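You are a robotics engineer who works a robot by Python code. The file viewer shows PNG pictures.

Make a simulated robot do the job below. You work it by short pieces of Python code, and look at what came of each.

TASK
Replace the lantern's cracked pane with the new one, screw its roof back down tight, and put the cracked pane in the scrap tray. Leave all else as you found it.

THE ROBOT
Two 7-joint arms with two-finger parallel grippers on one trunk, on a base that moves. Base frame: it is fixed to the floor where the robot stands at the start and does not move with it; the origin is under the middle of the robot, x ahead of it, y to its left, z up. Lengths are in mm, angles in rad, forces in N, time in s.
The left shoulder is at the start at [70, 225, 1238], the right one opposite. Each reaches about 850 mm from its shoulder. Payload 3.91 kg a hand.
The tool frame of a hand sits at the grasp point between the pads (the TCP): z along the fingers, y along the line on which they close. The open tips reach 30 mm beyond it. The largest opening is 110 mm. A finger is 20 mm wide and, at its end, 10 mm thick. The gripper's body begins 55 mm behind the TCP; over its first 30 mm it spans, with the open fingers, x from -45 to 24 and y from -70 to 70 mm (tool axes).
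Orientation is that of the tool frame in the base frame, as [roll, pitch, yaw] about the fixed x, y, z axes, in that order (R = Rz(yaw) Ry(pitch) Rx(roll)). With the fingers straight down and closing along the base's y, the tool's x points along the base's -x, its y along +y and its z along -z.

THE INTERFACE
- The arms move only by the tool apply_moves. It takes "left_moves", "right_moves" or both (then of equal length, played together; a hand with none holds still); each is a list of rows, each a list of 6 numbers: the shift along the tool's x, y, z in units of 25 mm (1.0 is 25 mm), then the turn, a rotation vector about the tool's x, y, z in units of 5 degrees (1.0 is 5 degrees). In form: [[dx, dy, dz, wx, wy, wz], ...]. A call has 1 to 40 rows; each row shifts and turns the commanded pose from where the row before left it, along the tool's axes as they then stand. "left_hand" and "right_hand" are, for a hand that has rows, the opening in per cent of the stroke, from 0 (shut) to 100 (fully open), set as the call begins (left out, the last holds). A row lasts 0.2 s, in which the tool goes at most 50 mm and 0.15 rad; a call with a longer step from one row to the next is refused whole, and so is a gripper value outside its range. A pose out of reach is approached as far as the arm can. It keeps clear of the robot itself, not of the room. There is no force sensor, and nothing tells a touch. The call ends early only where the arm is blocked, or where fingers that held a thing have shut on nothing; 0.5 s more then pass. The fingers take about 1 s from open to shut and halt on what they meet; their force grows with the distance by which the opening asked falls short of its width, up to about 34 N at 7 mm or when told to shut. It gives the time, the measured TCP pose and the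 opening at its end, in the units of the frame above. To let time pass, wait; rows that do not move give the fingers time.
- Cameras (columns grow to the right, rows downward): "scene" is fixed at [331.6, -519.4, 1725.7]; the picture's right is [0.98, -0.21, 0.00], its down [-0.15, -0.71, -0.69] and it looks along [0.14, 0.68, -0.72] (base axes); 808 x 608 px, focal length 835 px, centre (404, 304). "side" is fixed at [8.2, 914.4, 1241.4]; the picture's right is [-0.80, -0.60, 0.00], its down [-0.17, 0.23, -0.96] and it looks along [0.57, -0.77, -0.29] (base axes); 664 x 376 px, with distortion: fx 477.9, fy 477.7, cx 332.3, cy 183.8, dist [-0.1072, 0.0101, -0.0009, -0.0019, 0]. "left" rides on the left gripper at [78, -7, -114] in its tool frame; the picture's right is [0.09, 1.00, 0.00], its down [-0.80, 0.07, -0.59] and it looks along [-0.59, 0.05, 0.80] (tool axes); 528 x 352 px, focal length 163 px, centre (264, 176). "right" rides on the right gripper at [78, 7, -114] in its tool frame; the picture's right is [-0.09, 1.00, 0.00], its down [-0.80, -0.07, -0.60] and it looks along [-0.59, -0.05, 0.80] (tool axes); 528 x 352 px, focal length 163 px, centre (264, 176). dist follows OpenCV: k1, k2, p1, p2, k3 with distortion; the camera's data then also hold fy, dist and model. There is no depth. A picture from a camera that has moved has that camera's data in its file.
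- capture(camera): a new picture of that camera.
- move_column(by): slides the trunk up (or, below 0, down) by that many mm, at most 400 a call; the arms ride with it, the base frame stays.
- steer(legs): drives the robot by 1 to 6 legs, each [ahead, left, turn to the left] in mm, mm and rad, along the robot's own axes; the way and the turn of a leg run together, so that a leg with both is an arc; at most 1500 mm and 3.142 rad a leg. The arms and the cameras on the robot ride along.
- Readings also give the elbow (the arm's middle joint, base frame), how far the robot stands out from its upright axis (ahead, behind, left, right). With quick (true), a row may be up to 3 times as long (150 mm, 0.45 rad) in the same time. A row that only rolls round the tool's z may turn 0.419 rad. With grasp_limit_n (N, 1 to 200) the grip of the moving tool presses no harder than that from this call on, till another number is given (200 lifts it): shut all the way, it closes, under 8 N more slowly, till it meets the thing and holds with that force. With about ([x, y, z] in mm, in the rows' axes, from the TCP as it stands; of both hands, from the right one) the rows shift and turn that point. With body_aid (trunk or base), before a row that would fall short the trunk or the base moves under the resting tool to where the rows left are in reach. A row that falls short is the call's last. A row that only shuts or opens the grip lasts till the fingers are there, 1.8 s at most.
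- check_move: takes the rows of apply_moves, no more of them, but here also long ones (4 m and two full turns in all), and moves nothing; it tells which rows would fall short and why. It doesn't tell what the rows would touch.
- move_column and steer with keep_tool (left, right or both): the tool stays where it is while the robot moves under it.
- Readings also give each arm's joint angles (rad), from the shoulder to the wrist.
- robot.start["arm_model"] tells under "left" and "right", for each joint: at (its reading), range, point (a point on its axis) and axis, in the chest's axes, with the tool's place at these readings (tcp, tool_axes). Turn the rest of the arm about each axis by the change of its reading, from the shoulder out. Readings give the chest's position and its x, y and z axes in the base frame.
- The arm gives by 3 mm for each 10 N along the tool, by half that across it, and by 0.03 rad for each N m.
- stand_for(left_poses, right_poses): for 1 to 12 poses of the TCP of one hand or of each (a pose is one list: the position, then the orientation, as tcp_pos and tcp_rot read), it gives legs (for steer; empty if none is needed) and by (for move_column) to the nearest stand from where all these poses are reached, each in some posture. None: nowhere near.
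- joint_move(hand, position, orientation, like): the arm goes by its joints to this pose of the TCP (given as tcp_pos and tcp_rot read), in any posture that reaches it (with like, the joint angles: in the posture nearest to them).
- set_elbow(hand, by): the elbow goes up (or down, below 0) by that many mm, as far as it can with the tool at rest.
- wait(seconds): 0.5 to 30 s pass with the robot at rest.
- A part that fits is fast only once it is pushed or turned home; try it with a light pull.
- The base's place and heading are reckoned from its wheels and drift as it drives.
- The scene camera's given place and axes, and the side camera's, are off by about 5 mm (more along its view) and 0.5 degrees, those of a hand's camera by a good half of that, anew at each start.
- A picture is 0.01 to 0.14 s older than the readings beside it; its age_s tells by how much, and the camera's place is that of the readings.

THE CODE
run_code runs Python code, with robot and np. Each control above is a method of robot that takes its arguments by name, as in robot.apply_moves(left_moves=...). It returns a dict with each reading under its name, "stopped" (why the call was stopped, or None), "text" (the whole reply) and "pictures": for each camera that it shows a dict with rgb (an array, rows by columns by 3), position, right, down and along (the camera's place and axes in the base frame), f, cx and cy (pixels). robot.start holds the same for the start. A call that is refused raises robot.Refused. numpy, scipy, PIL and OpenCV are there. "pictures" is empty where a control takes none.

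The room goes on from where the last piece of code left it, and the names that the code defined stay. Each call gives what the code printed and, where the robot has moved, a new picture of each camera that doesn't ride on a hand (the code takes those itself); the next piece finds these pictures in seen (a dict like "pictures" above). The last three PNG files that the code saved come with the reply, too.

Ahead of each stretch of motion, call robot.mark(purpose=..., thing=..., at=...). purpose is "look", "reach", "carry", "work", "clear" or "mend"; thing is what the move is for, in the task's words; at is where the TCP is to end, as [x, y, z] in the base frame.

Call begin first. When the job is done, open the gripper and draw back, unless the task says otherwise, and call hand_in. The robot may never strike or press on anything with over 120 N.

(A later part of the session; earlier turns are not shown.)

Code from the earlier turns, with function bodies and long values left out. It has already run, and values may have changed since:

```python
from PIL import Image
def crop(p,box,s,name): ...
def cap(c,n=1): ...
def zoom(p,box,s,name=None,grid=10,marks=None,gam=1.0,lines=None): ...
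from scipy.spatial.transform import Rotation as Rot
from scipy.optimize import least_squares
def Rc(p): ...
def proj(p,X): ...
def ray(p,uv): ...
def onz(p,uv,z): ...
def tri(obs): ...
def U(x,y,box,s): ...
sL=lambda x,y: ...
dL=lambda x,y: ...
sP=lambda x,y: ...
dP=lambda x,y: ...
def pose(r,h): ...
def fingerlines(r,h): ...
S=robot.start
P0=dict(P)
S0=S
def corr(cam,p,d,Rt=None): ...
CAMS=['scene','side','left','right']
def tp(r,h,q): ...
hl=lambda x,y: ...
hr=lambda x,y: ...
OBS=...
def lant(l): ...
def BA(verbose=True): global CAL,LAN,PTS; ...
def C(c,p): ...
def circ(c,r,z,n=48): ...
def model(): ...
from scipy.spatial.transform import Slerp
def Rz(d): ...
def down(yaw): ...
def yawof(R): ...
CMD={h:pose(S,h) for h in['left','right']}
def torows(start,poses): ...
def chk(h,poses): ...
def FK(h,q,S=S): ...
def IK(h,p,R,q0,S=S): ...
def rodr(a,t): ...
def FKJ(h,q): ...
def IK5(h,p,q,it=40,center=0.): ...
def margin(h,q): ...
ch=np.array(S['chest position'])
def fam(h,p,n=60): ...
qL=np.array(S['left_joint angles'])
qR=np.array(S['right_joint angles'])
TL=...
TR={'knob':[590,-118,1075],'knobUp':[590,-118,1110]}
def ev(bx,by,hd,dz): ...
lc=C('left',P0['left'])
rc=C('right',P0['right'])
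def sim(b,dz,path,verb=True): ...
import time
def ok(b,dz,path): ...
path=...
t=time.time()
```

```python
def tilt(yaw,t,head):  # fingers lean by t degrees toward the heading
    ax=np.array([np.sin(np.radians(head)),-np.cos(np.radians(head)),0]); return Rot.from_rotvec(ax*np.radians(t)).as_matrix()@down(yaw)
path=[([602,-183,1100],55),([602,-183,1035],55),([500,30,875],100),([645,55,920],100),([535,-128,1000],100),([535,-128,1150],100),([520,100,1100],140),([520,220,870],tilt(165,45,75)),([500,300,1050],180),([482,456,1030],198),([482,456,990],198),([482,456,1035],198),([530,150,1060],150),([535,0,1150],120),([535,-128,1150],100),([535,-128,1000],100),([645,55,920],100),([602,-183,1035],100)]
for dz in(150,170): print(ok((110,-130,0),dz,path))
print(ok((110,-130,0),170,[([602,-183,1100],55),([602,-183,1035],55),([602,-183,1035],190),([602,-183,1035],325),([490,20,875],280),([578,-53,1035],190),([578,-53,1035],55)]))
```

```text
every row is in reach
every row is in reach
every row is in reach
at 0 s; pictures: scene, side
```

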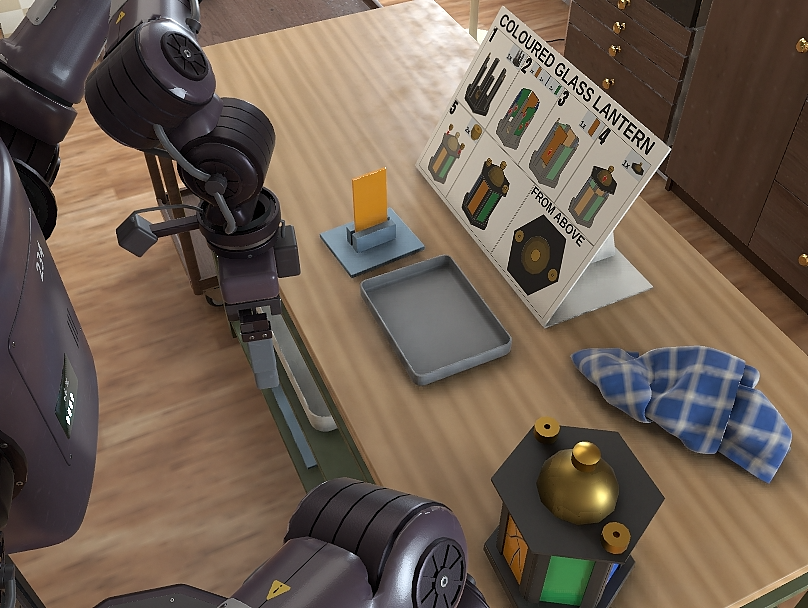

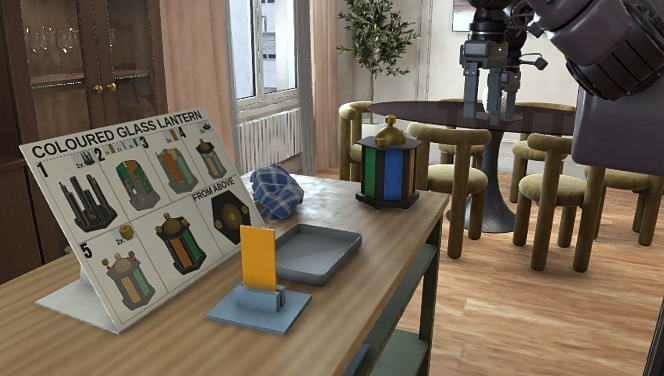

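```python
robot.mark(purpose='reach',thing="the nut on the lantern's roof",at=[415,-86,1143])
S=robot.move_column(by=165,keep_tool='both'); print(S['text'])
if not S['stopped']:
    S=robot.steer(legs=[[110,-130,0]]); print(S['text'])
```

```text
time_s: 3.1
left_tcp_pos: [305.2, 44.4, 1142.5]
left_tcp_rot: [3.139, -0.003, 3.139]
left_width: 110.2
left_joint angles: [2.03, 0.332, -1.958, 2.286, -1.122, 0.183, -2.803]
left_elbow: [334.2, 304.7, 1526.3]
right_tcp_pos: [378.0, -337.6, 1069.2]
right_tcp_rot: [3.14, -0.002, -3.14]
right_width: 109.8
right_joint angles: [-0.784, 2.065, 0.342, 2.098, -0.97, 0.059, 2.391]
right_elbow: [186.5, -485.5, 1494.7]
trunk travel left (down, up): [-898.0, 42.0]
robot x, y, heading: [0.0, 1.9, -0.0]
stands out: [430.0, 265.0, 377.0, 569.0]
chest position: [5.4, -1.9, 1403.2]
chest axes: [[1.0, 0.0, -0.0035], [0.0, 1.0, 0.0014], [0.0035, -0.0014, 1.0]]
time_s: 5.1
left_tcp_pos: [413.6, -81.0, 1142.2]
left_tcp_rot: [3.138, -0.003, -3.135]
left_width: 110.2
left_joint angles: [2.032, 0.332, -1.955, 2.286, -1.122, 0.185, -2.801]
left_elbow: [437.6, 182.4, 1525.8]
right_tcp_pos: [490.3, -462.1, 1069.3]
right_tcp_rot: [3.14, -0.004, -3.132]
right_width: 109.8
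right_joint angles: [-0.78, 2.065, 0.34, 2.1, -0.972, 0.061, 2.393]
right_elbow: [301.3, -610.2, 1499.3]
trunk travel left (down, up): [-899.0, 41.0]
robot x, y, heading: [111.9, -126.6, 0.007]
stands out: [431.0, 265.0, 375.0, 570.0]
chest position: [113.7, -130.3, 1404.2]
chest axes: [[1.0, 0.0089, -0.0042], [-0.0089, 1.0, 0.0024], [0.0043, -0.0024, 1.0]]
at 5 s; pictures: scene, side
```

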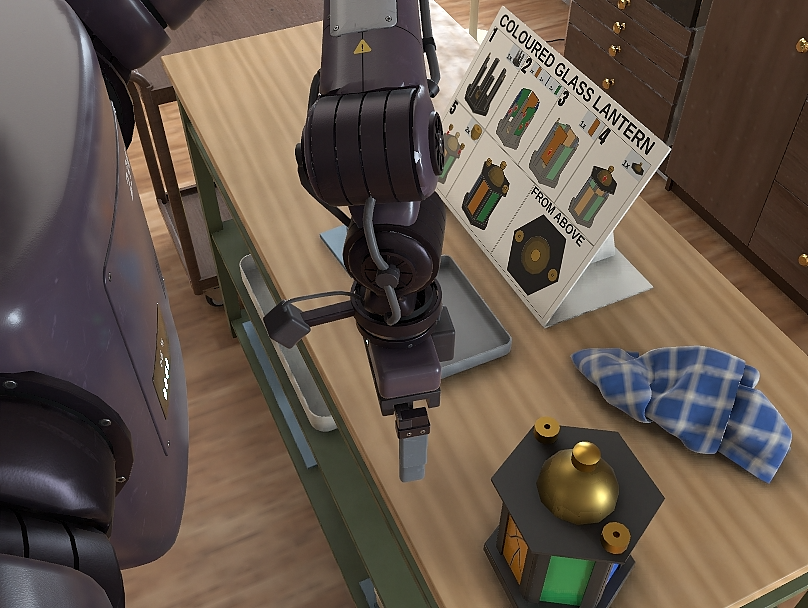

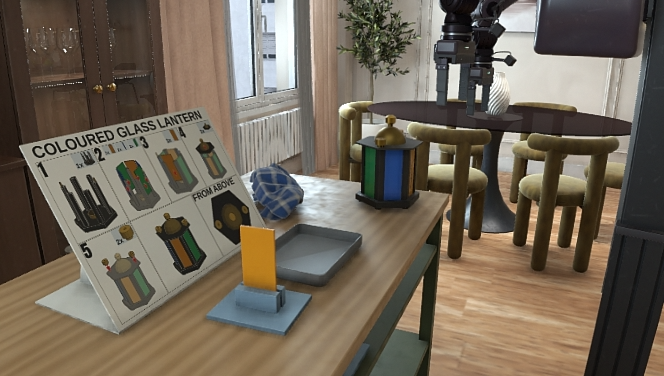

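```python
V={}
def snap(name,n=4):
    V[name]={c:cap(c,n) for c in['scene','side','left']}; V[name]['S']=S; return V[name]
snap('stand')
CMD['left']=pose(S,'left')
def state():
    p,R=pose(S,'left'); cp,cR=CMD['left']
    print('t %.1f'%S['time_s'],'pos',p,'yaw %.2f'%(yawof(R)%360),'zaxis',np.degrees(R[:2,2]),'w',S['left_width'],'| err',p-cp,np.degrees(Rot.from_matrix(R@cR.T).as_rotvec()),'q',np.array(S['left_joint angles']),S['stopped'] or '')
def play(poses,w=None,**kw):
    global S
    rows=torows(CMD['left'],poses)
    for i in range(0,len(rows),40):
        a=dict(kw)
        if w is not None and i==0: a['left_hand']=float(w/110*100)
        S=robot.apply_moves(left_moves=rows[i:i+40],**a)
        if S['stopped'] or 'short' in S['text']:
            print(S['text']); CMD['left']=pose(S,'left'); raise RuntimeError('stopped')
    CMD['left']=poses[-1]; state()
def ease(n,ramp=2.):
    t=np.arange(n)+.5; v=np.minimum(1,np.minimum(t,n-t)/ramp); return np.cumsum(v)/v.sum()
def plan(wps,v=40,wmax=None,start=None,rnd=0):
    # wps: list of (pos, R); flowing polyline with rounded corners; v mm per row
    pts=[start or CMD['left']]+[(np.array(a[0],float),down(a[1]) if np.isscalar(a[1]) else a[1]) for a in wps]
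    vs=[a[2] if len(a)>2 else v for a in wps]; wmax=wmax or .135
    T=[0]
    for (p,R),(q,Q),vv in zip(pts,pts[1:],vs):
        T.append(T[-1]+max(np.linalg.norm(q-p)/vv,Rot.from_matrix(R.T@Q).magnitude()/wmax,1e-3))
    T=np.array(T); n=int(np.ceil(T[-1]+1.5)); s=np.clip(ease(n,1.5)*T[-1],0,T[-1])
    X=np.array([a[0] for a in pts]); sl=Slerp(T,Rot.from_matrix([a[1] for a in pts]))
    def pos(t):
        h=min(rnd,t,T[-1]-t); tt=t+np.linspace(-h,h,9)
        return np.array([np.interp(tt,T,X[:,k]).mean() for k in range(3)])
    return [(pos(t),sl(t).as_matrix()) for t in s]
def go(wps,w=None,v=40,wmax=None,rnd=.8,**kw): play(plan(wps,v,wmax,rnd=rnd),w,**kw)
robot.mark(purpose='reach',thing="the first nut on the lantern's roof",at=[602,-183,1035])
go([([602,-185,1098],55)],w=36)
print(S['text'])
v=snap('B1')
zoom(v['left'],(130,20,400,200),5,'a.png',gam=.7,lines=[proj(C('left',v['left']),l) for l in model()+fingerlines(S,'left')])
zoom(v['scene'],(480,380,720,608),5,'b.png',gam=.7,lines=[proj(C('scene',v['scene']),l) for l in fingerlines(S,'left')])
zoom(V['stand']['left'],(0,0,528,352),3,'c.png',grid=20,gam=.7)
```

```text
t 7.9 pos [ 598.5 -182.2 1096.9] yaw 54.98 zaxis [-0.04  0.1 ] w 36.0 | err [-3.5  2.8 -1.1] [ 0.1   0.04 -0.02] q [ 1.78 -0.06 -2.01  1.32 -1.18  0.31 -2.37] 
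time_s: 7.9
left_tcp_pos: [598.5, -182.2, 1096.9]
left_tcp_rot: [3.14, 0.001, -2.182]
left_width: 36.0
left_joint angles: [1.778, -0.061, -2.007, 1.316, -1.183, 0.311, -2.37]
left_elbow: [470.3, 66.1, 1456.6]
right_tcp_pos: [489.6, -461.2, 1069.9]
right_tcp_rot: [3.14, -0.003, -3.132]
right_width: 109.8
right_joint angles: [-0.778, 2.063, 0.34, 2.103, -0.974, 0.059, 2.395]
right_elbow: [300.5, -609.2, 1495.5]
left joints allow a turn about the tool's z of: [1.047, -5.411]
trunk travel left (down, up): [-899.0, 41.0]
robot x, y, heading: [111.8, -126.5, 0.007]
stands out: [549.0, 265.0, 282.0, 570.0]
chest position: [113.5, -129.8, 1404.2]
chest axes: [[0.9999, 0.0091, -0.0042], [-0.0091, 1.0, 0.0022], [0.0042, -0.0021, 1.0]]
at 8 s; pictures: scene, side, a.png, b.png, c.png
```

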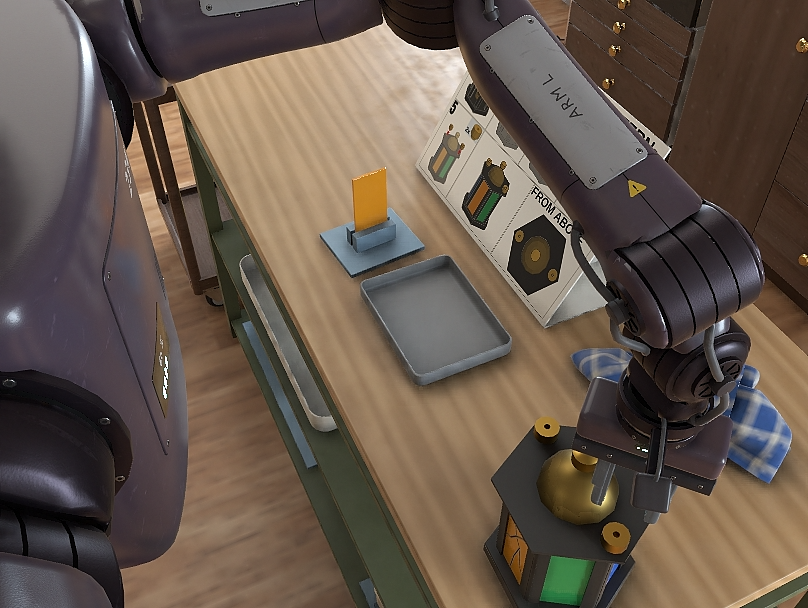

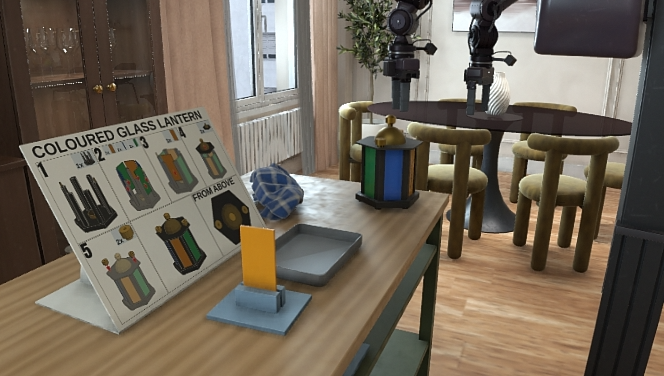

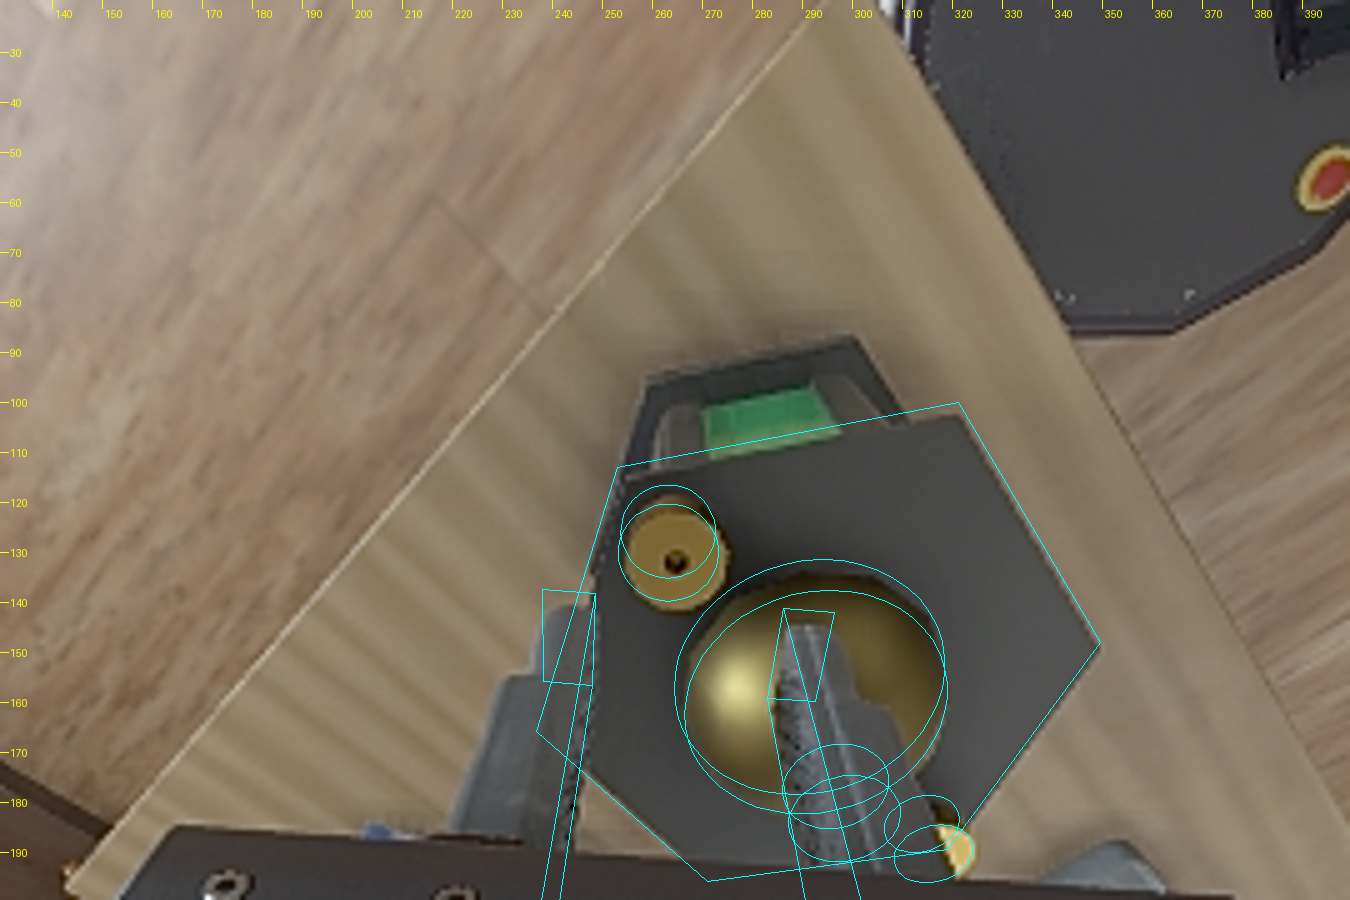

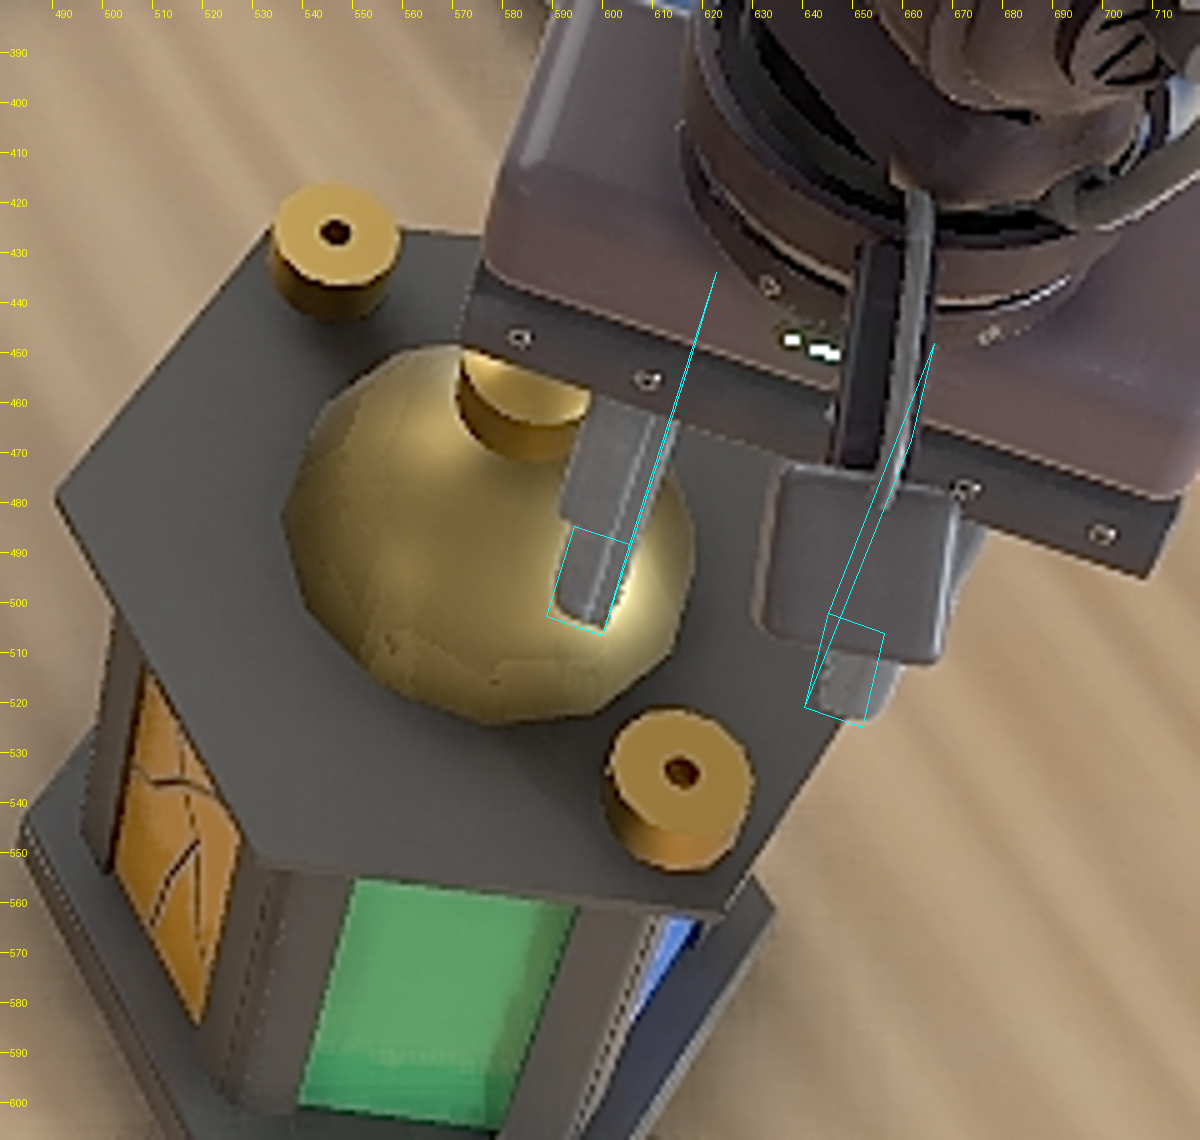

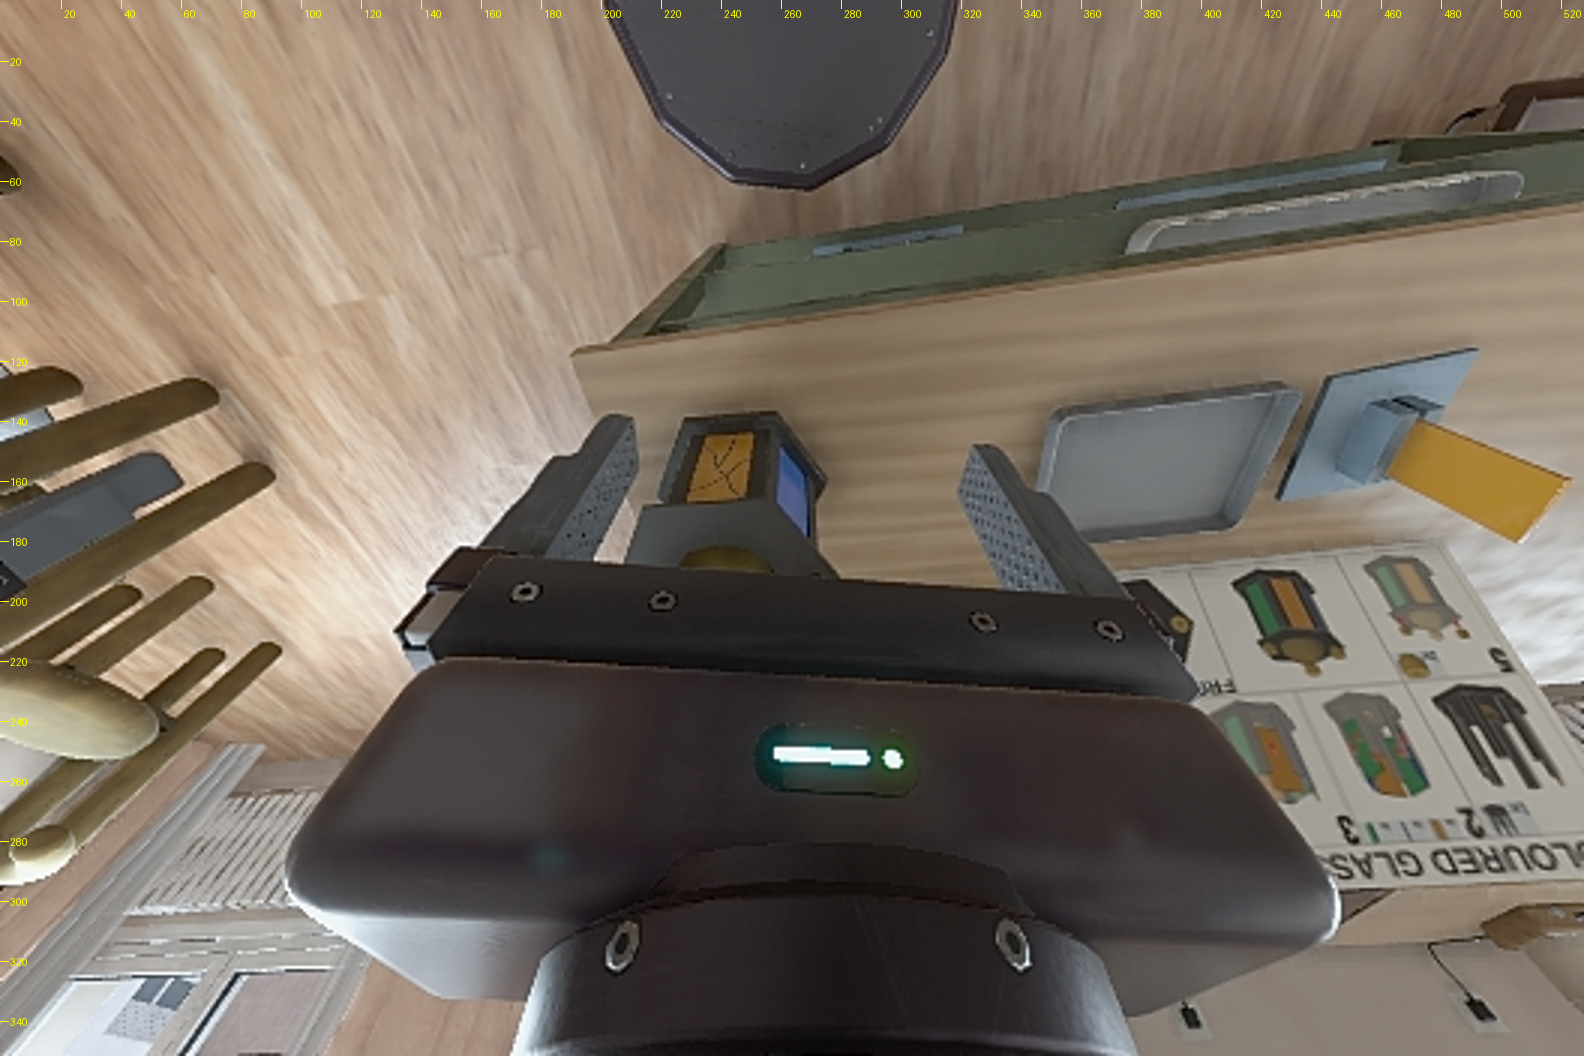

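```python
for nm,p,s in[('start',P0['left'],S0),('stand',V['stand']['left'],V['stand']['S']),('B1',V['B1']['left'],S),('now',cap('left'),S)]:
    t,R=pose(s,'left'); print(nm,p['position'],R.T@(p['position']-t),np.degrees(Rot.from_matrix(Rc(p)@R).as_rotvec()),p['age_s'])
print(robot.capture(camera='left')['text'])
```

```text
start [ 224.5   37.8 1258. ] [  80.71   -6.44 -114.84] [ 29.51  26.88 -81.72] 0.032
stand [ 333.6  -89.1 1257.3] [  80.4    -7.16 -114.89] [ 29.58  26.94 -81.78] 0.044
B1 [ 558.8 -249.1 1211.5] [  77.46   -5.7  -114.69] [ 29.4   26.86 -81.96] 0.028
now [ 558.8 -249.1 1211.5] [  77.46   -5.7  -114.69] [ 29.4   26.86 -81.96] 0.028
taken
at 8 s; pictures: none, as the robot has not moved
```

```python
S=robot.wait(seconds=0.5); state()
p=cap('left'); t,R=pose(S,'left'); print(p['position'],R.T@(p['position']-t),np.degrees(Rot.from_matrix(Rc(p)@R).as_rotvec()))
v=snap('B1b')
a=zoom(V['B1']['left'],(200,80,360,200),6,gam=.7,lines=[proj(C('left',V['B1']['left']),l) for l in fingerlines(S,'left')])
b=zoom(v['left'],(200,80,360,200),6,gam=.7)
Image.fromarray(np.vstack([a,b])).save('a.png')
```

```text
t 8.4 pos [ 598.6 -182.2 1097. ] yaw 54.98 zaxis [-0.04  0.1 ] w 36.0 | err [-3.4  2.8 -1. ] [ 0.1   0.04 -0.02] q [ 1.78 -0.06 -2.01  1.31 -1.18  0.31 -2.37] 
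[ 558.9 -249.  1211.7] [  77.37   -5.64 -114.79] [ 29.4   26.86 -81.94]
at 8 s; pictures: scene, side, a.png
```

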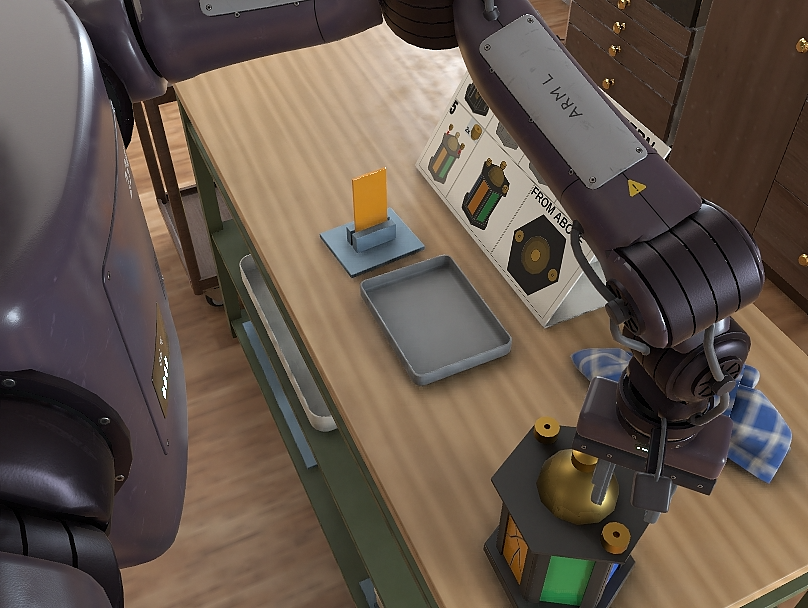

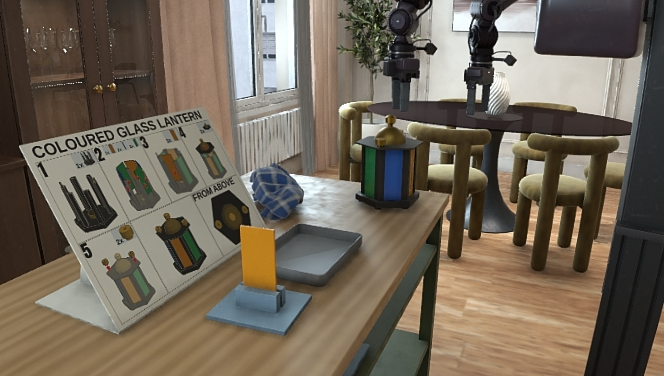

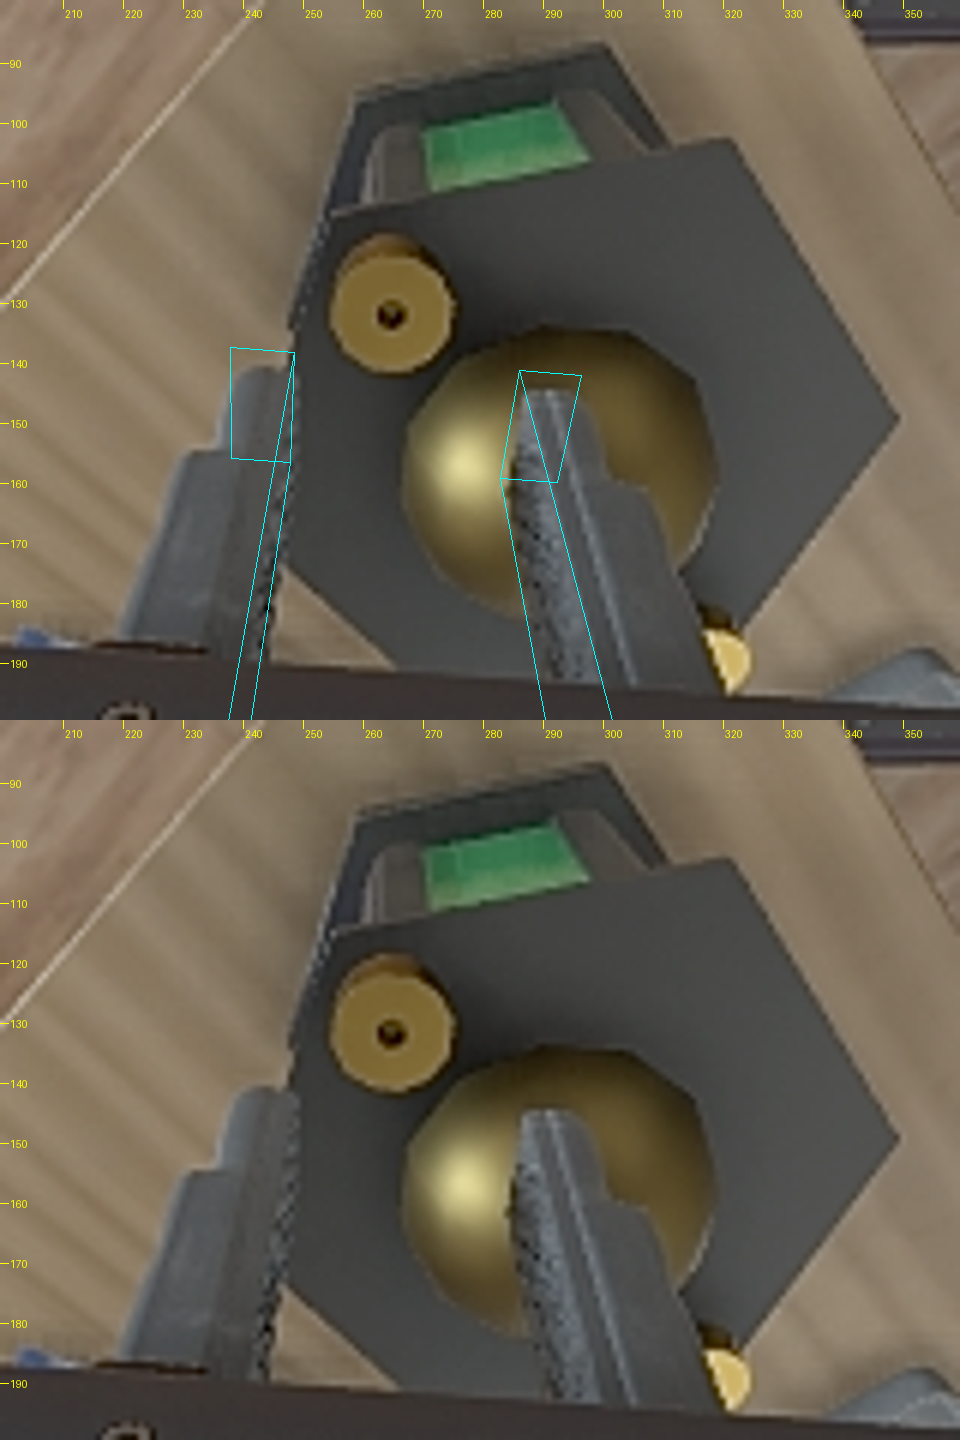

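```python
Rm0=Rc(P0['left'])@pose(S0,'left')[1]
def camof(c,s,d):
    if c in('scene','side'): return corr(c,P0[c],d)
    t,R=pose(s,'left'); q={k:P0['left'][k] for k in('f','cx','cy')}
    q['position']=t+R@(np.array([78,-7,-114.])+d[:3]); q['right'],q['down'],q['along']=Rot.from_rotvec(d[3:6]).as_matrix()@Rm0@R.T
    return q
O=[] # cam, S, key | ('t',xyz) | ('s',i), uv, sigma
for c,p,k,uv,s in OBS:
    if isinstance(k,str) and c in('scene','side'): O.append((c,None,k,uv,s))
sB=V['B1']['S']; sS=V['stand']['S']
z1=lambda x,y:U(x,y,(480,380),5); z2=lambda x,y:U(x,y,(200,80),6); z3=lambda x,y:U(x,y,(0,0),3)
for i,(a,b) in enumerate(zip([(1102,533),(966,488),(648,379),(520,337)],[(178,386),(405,401),(938,437),(1149,451)])):
    O+=[('scene',sB,('s',i),z1(*a),.3),('left',sB,('s',i),hl(*b),.4)]
O+=[('scene',sB,('t',(9.5,23,29.5)),z1(578,621),.6),('scene',sB,('t',(9.5,-23,29.5)),z1(838,714),.6),
 ('left',sB,'nutB',z2(392,315),.3),('left',sB,'roofS',z2(330,217),.5),('left',sB,'roofSW',z2(733,141),.4),('left',sB,'roofW',z2(901,419),.4),
 ('left',sB,('t',(9.5,-23,29.5)),z2(270,366),.7),('left',sB,('t',(9.5,23,29.5)),z2(553,389),.7),
 ('left',sS,'roofSW',z3(640,505),.6),('left',sS,'roofW',z3(775,502),.7),
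 ('left',sS,'baseA',z3(1479,349),.6),('left',sS,'baseB',z3(1327,378),.6),('left',sS,'paneTL',z3(1570,479),.6),('left',sS,'paneTR',z3(1522,543),.6),
 ('left',sS,('t',(9.5,-55.1,29.5)),hl(351,92),1.),('left',sS,('t',(-9.5,-55.1,29.5)),hl(364,182),1.),('left',sS,('t',(9.5,55.1,29.5)),hl(920,139),1.),('left',sS,('t',(-9.5,55.1,29.5)),hl(892,222),1.)]
def BA2(verbose=True):
    global CAL,LAN,PTS,SCR
    l0=np.array([590,-118,.18,995,86,66,1015,1059.])
    keys=sorted({o[2] for o in O if isinstance(o[2],str)}-set(lant(l0)))
    X0=[tri([(camof(o[0],o[1],np.zeros(6)),o[3]) for o in O if o[2]==k])[0] for k in keys]
    x0=np.r_[np.zeros(18),24,52,29,-61,l0,np.ravel(X0)]
    sig=np.r_[[5,5,8,.008,.008,.008]*2,[1.5,1.5,1.5,.005,.005,.005]]
    def res(x):
        pts=lant(x[22:30]); pts.update({k:x[30+3*i:33+3*i] for i,k in enumerate(keys)})
        scr=[(x[18],y,x[21]) for y in(-x[19],-x[20],x[20],x[19])]
        r=[x[:18]/sig,[(x[18]-24)/2]]; cache={}
        for c,s,k,uv,sg in O:
            i=CAMS.index(c); key=(c,id(s) if c=='left' else 0)
            if key not in cache: cache[key]=camof(c,s,x[6*i:6*i+6])
            X=pts[k] if isinstance(k,str) else tp(s,'left',k[1] if k[0]=='t' else scr[k[1]])
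            r.append((proj(cache[key],X)-uv)/sg)
        return np.concatenate(r)
    s=least_squares(res,x0,x_scale='jac',loss='soft_l1',f_scale=2); x=s.x
    sd=np.sqrt(np.diag(np.linalg.inv(s.jac.T@s.jac)))
    CAL={c:x[6*i:6*i+6] for i,c in enumerate(CAMS[:3])}; LAN=x[22:30]; SCR=x[18:22]
    PTS=lant(LAN); PTS.update({k:x[30+3*i:33+3*i] for i,k in enumerate(keys)})
    for i,c in enumerate(CAMS[:3]): print(c,CAL[c][:3],np.degrees(CAL[c][3:]),'sd',sd[6*i:6*i+3])
    print(SCR,LAN,'yaw',np.degrees(LAN[2]),sd[22:30])
    if verbose:
        for k,v in PTS.items(): print(k,v)
    for o,e in zip(O,s.fun[19:].reshape(-1,2)):
        if np.abs(e).max()>1.8: print('res',o[0],o[2],e*o[4])
BA2()
def K(c,s=None): return camof(c,s or S,CAL[c])
def ov(v,c,box,s,name=None,L=None,gam=.7,**kw):
    return zoom(v[c],box,s,name,gam=gam,lines=[proj(K(c,v['S']),l) for l in (L if L is not None else [])],**kw)
v=V['B1']
ov(v,'left',(200,80,360,200),7,'a.png',model()+fingerlines(sB,'left'))
ov(v,'side',(370,50,440,130),12,'b.png',fingerlines(sB,'left'))
ov(V['stand'],'scene',(370,390,450,490),10,'c.png',fingerlines(sS,'left'))
```

```text
scene [-2.12  0.42  4.15] [-0.15  0.04 -0.1 ] sd [1.84 2.17 3.07]
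side [4.62 1.67 0.78] [ 0.33 -0.05  0.14] sd [3.7  3.55 5.68]
left [-1.1  -3.   -2.12] [-0.    0.3   0.07] sd [0.68 0.3  0.96]
[ 21.7   45.86  25.16 -62.51] [ 589.27 -117.34    0.18  993.57   85.9    65.7  1013.17 1056.58] yaw 10.508749734660503 [0.43 0.6  0.   1.16 0.39 0.34 1.18 1.22]
roofN [573.6  -32.89 993.57]
roofW [508.29 -88.68 993.57]
roofSW [ 523.96 -173.14  993.57]
roofS [ 604.93 -201.8   993.57]
roofE [ 670.24 -146.    993.57]
roofNE [654.57 -61.55 993.57]
nutA [ 577.28  -52.74 1013.17]
nutB [ 601.25 -181.94 1013.17]
knob [ 589.27 -117.34 1056.58]
baseA [402.67 486.69 843.21]
baseB [437.66 382.53 844.02]
baseC [525.05 526.99 844.69]
blk [442.81 458.71 875.65]
blk2 [453.93 428.74 874.77]
paneTL [454.61 445.63 974.49]
paneTR [507.47 464.05 974.63]
res side roofN [ 0.9  -0.25]
res scene ('t', (9.5, -23, 29.5)) [ 1.14 -0.03]
res left roofW [-1.02 -1.34]
at 8 s; pictures: a.png, b.png, c.png
```

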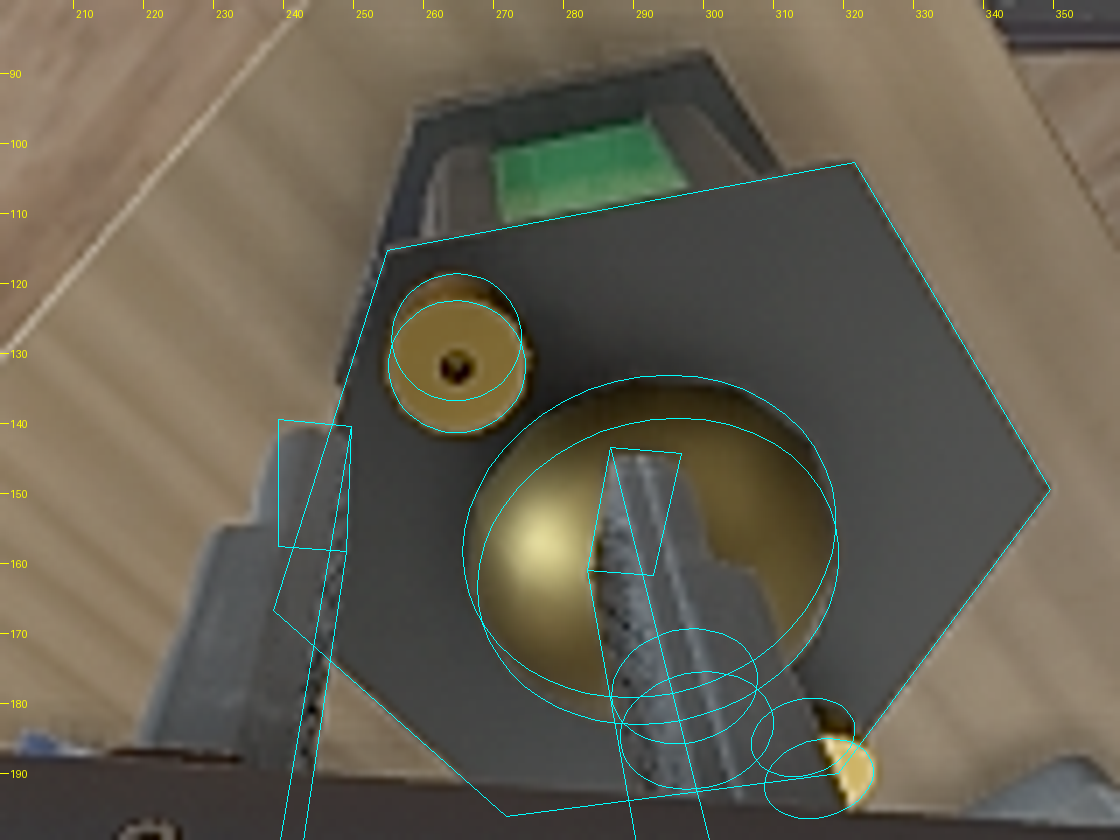

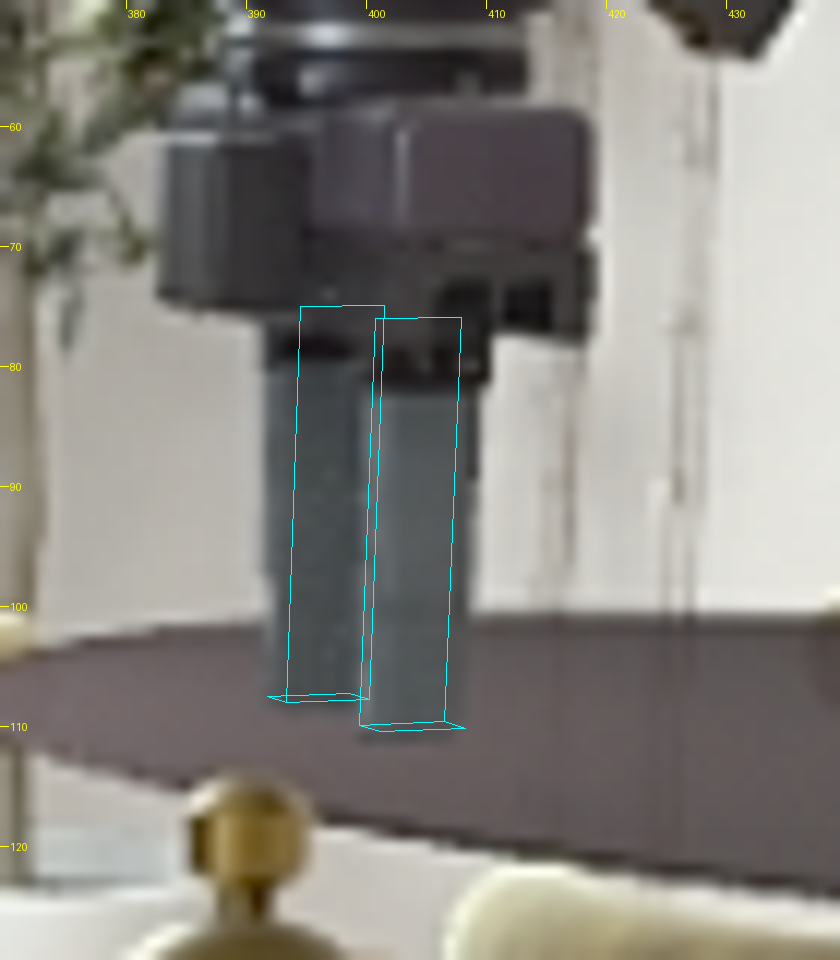

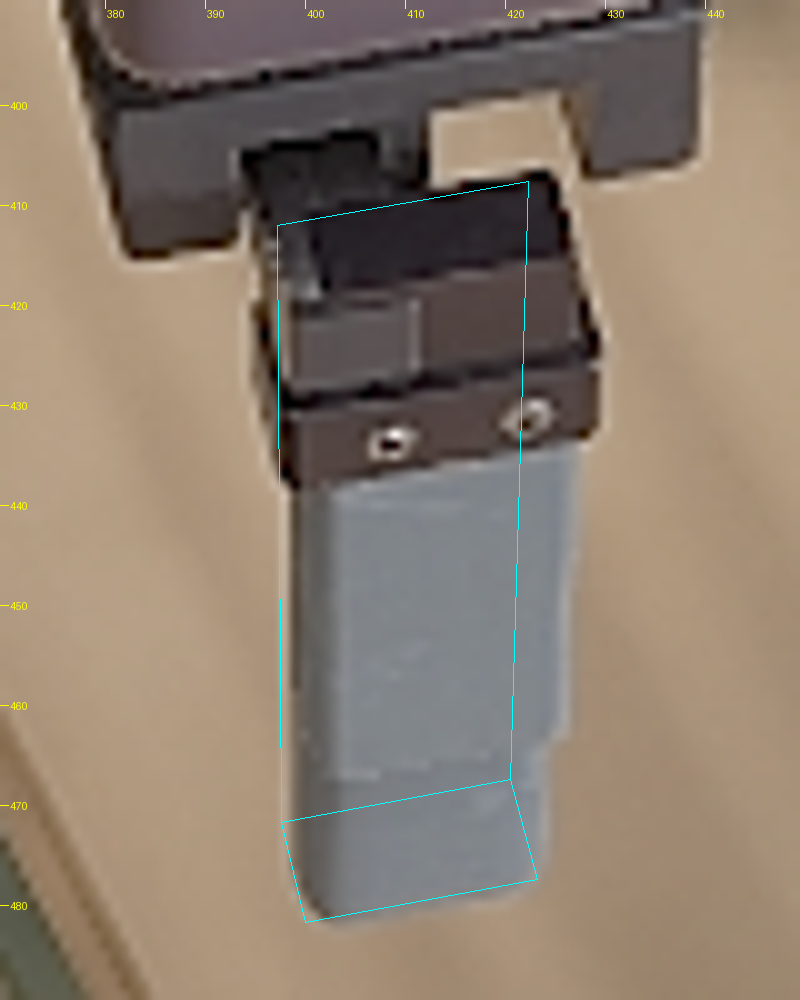

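```python
O+=[('side',sB,('t',(0,23,30)),U(411,737,(370,50),12),.4),('side',sB,('t',(0,-23,30)),U(317,707,(370,50),12),.5),('scene',sS,('t',(0,-64.6,29.7)),U(426,908,(370,390),10),.6)]
O=[o for o in O if not(o[1] is sS and o[2]=='roofW')]
BA2(False); print(PTS['nutB'],PTS['nutA'])
def sync(): CMD['left']=(pose(S,'left')[0],CMD['left'][1])
sync()
nB=PTS['nutB'].copy()
go([([nB[0],nB[1],nB[2]+36],55)],w=33,v=20)
v=snap('B2')
ov(v,'left',(200,90,360,200),8,'a.png',model()+fingerlines(S,'left'))
ov(v,'scene',(550,450,710,580),7,'b.png',fingerlines(S,'left'),marks=[proj(K('scene'),tp(S,'left',(SCR[0],y,SCR[3]))) for y in(-SCR[1],-SCR[2],SCR[2],SCR[1])])
t,R=pose(S,'left');print(R.T@(v['left']['position']-t))
```

```text
scene [-2.17 -0.48  2.11] [-0.15  0.06 -0.17] sd [1.63 1.76 1.68]
side [ 3.65  1.44 -1.71] [ 0.29 -0.11  0.16] sd [3.58 3.5  5.11]
left [-0.83 -3.1  -3.05] [-0.01  0.25  0.06] sd [0.63 0.27 0.82]
[ 21.87  45.95  25.21 -63.34] [ 588.9  -117.6     0.18  994.65   85.95   65.77 1014.36 1057.81] yaw 10.49088229833409 [0.37 0.47 0.   0.77 0.27 0.28 0.84 0.94]
res side knob [-0.03  0.98]
res side roofN [ 0.96 -0.18]
res scene ('t', (9.5, 23, 29.5)) [1.12 0.4 ]
[ 600.87 -182.28 1014.36] [ 576.92  -52.93 1014.36]
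t 9.6 pos [ 603.1 -182.1 1050.7] yaw 54.87 zaxis [ 0.23 -0.02] w 33.1 | err [2.23 0.18 0.34] [-0.02 -0.23 -0.13] q [ 1.69 -0.09 -2.07  1.25 -1.12  0.26 -2.39] 
[  78.9    -3.52 -115.55]
at 10 s; pictures: scene, side, a.png, b.png
```

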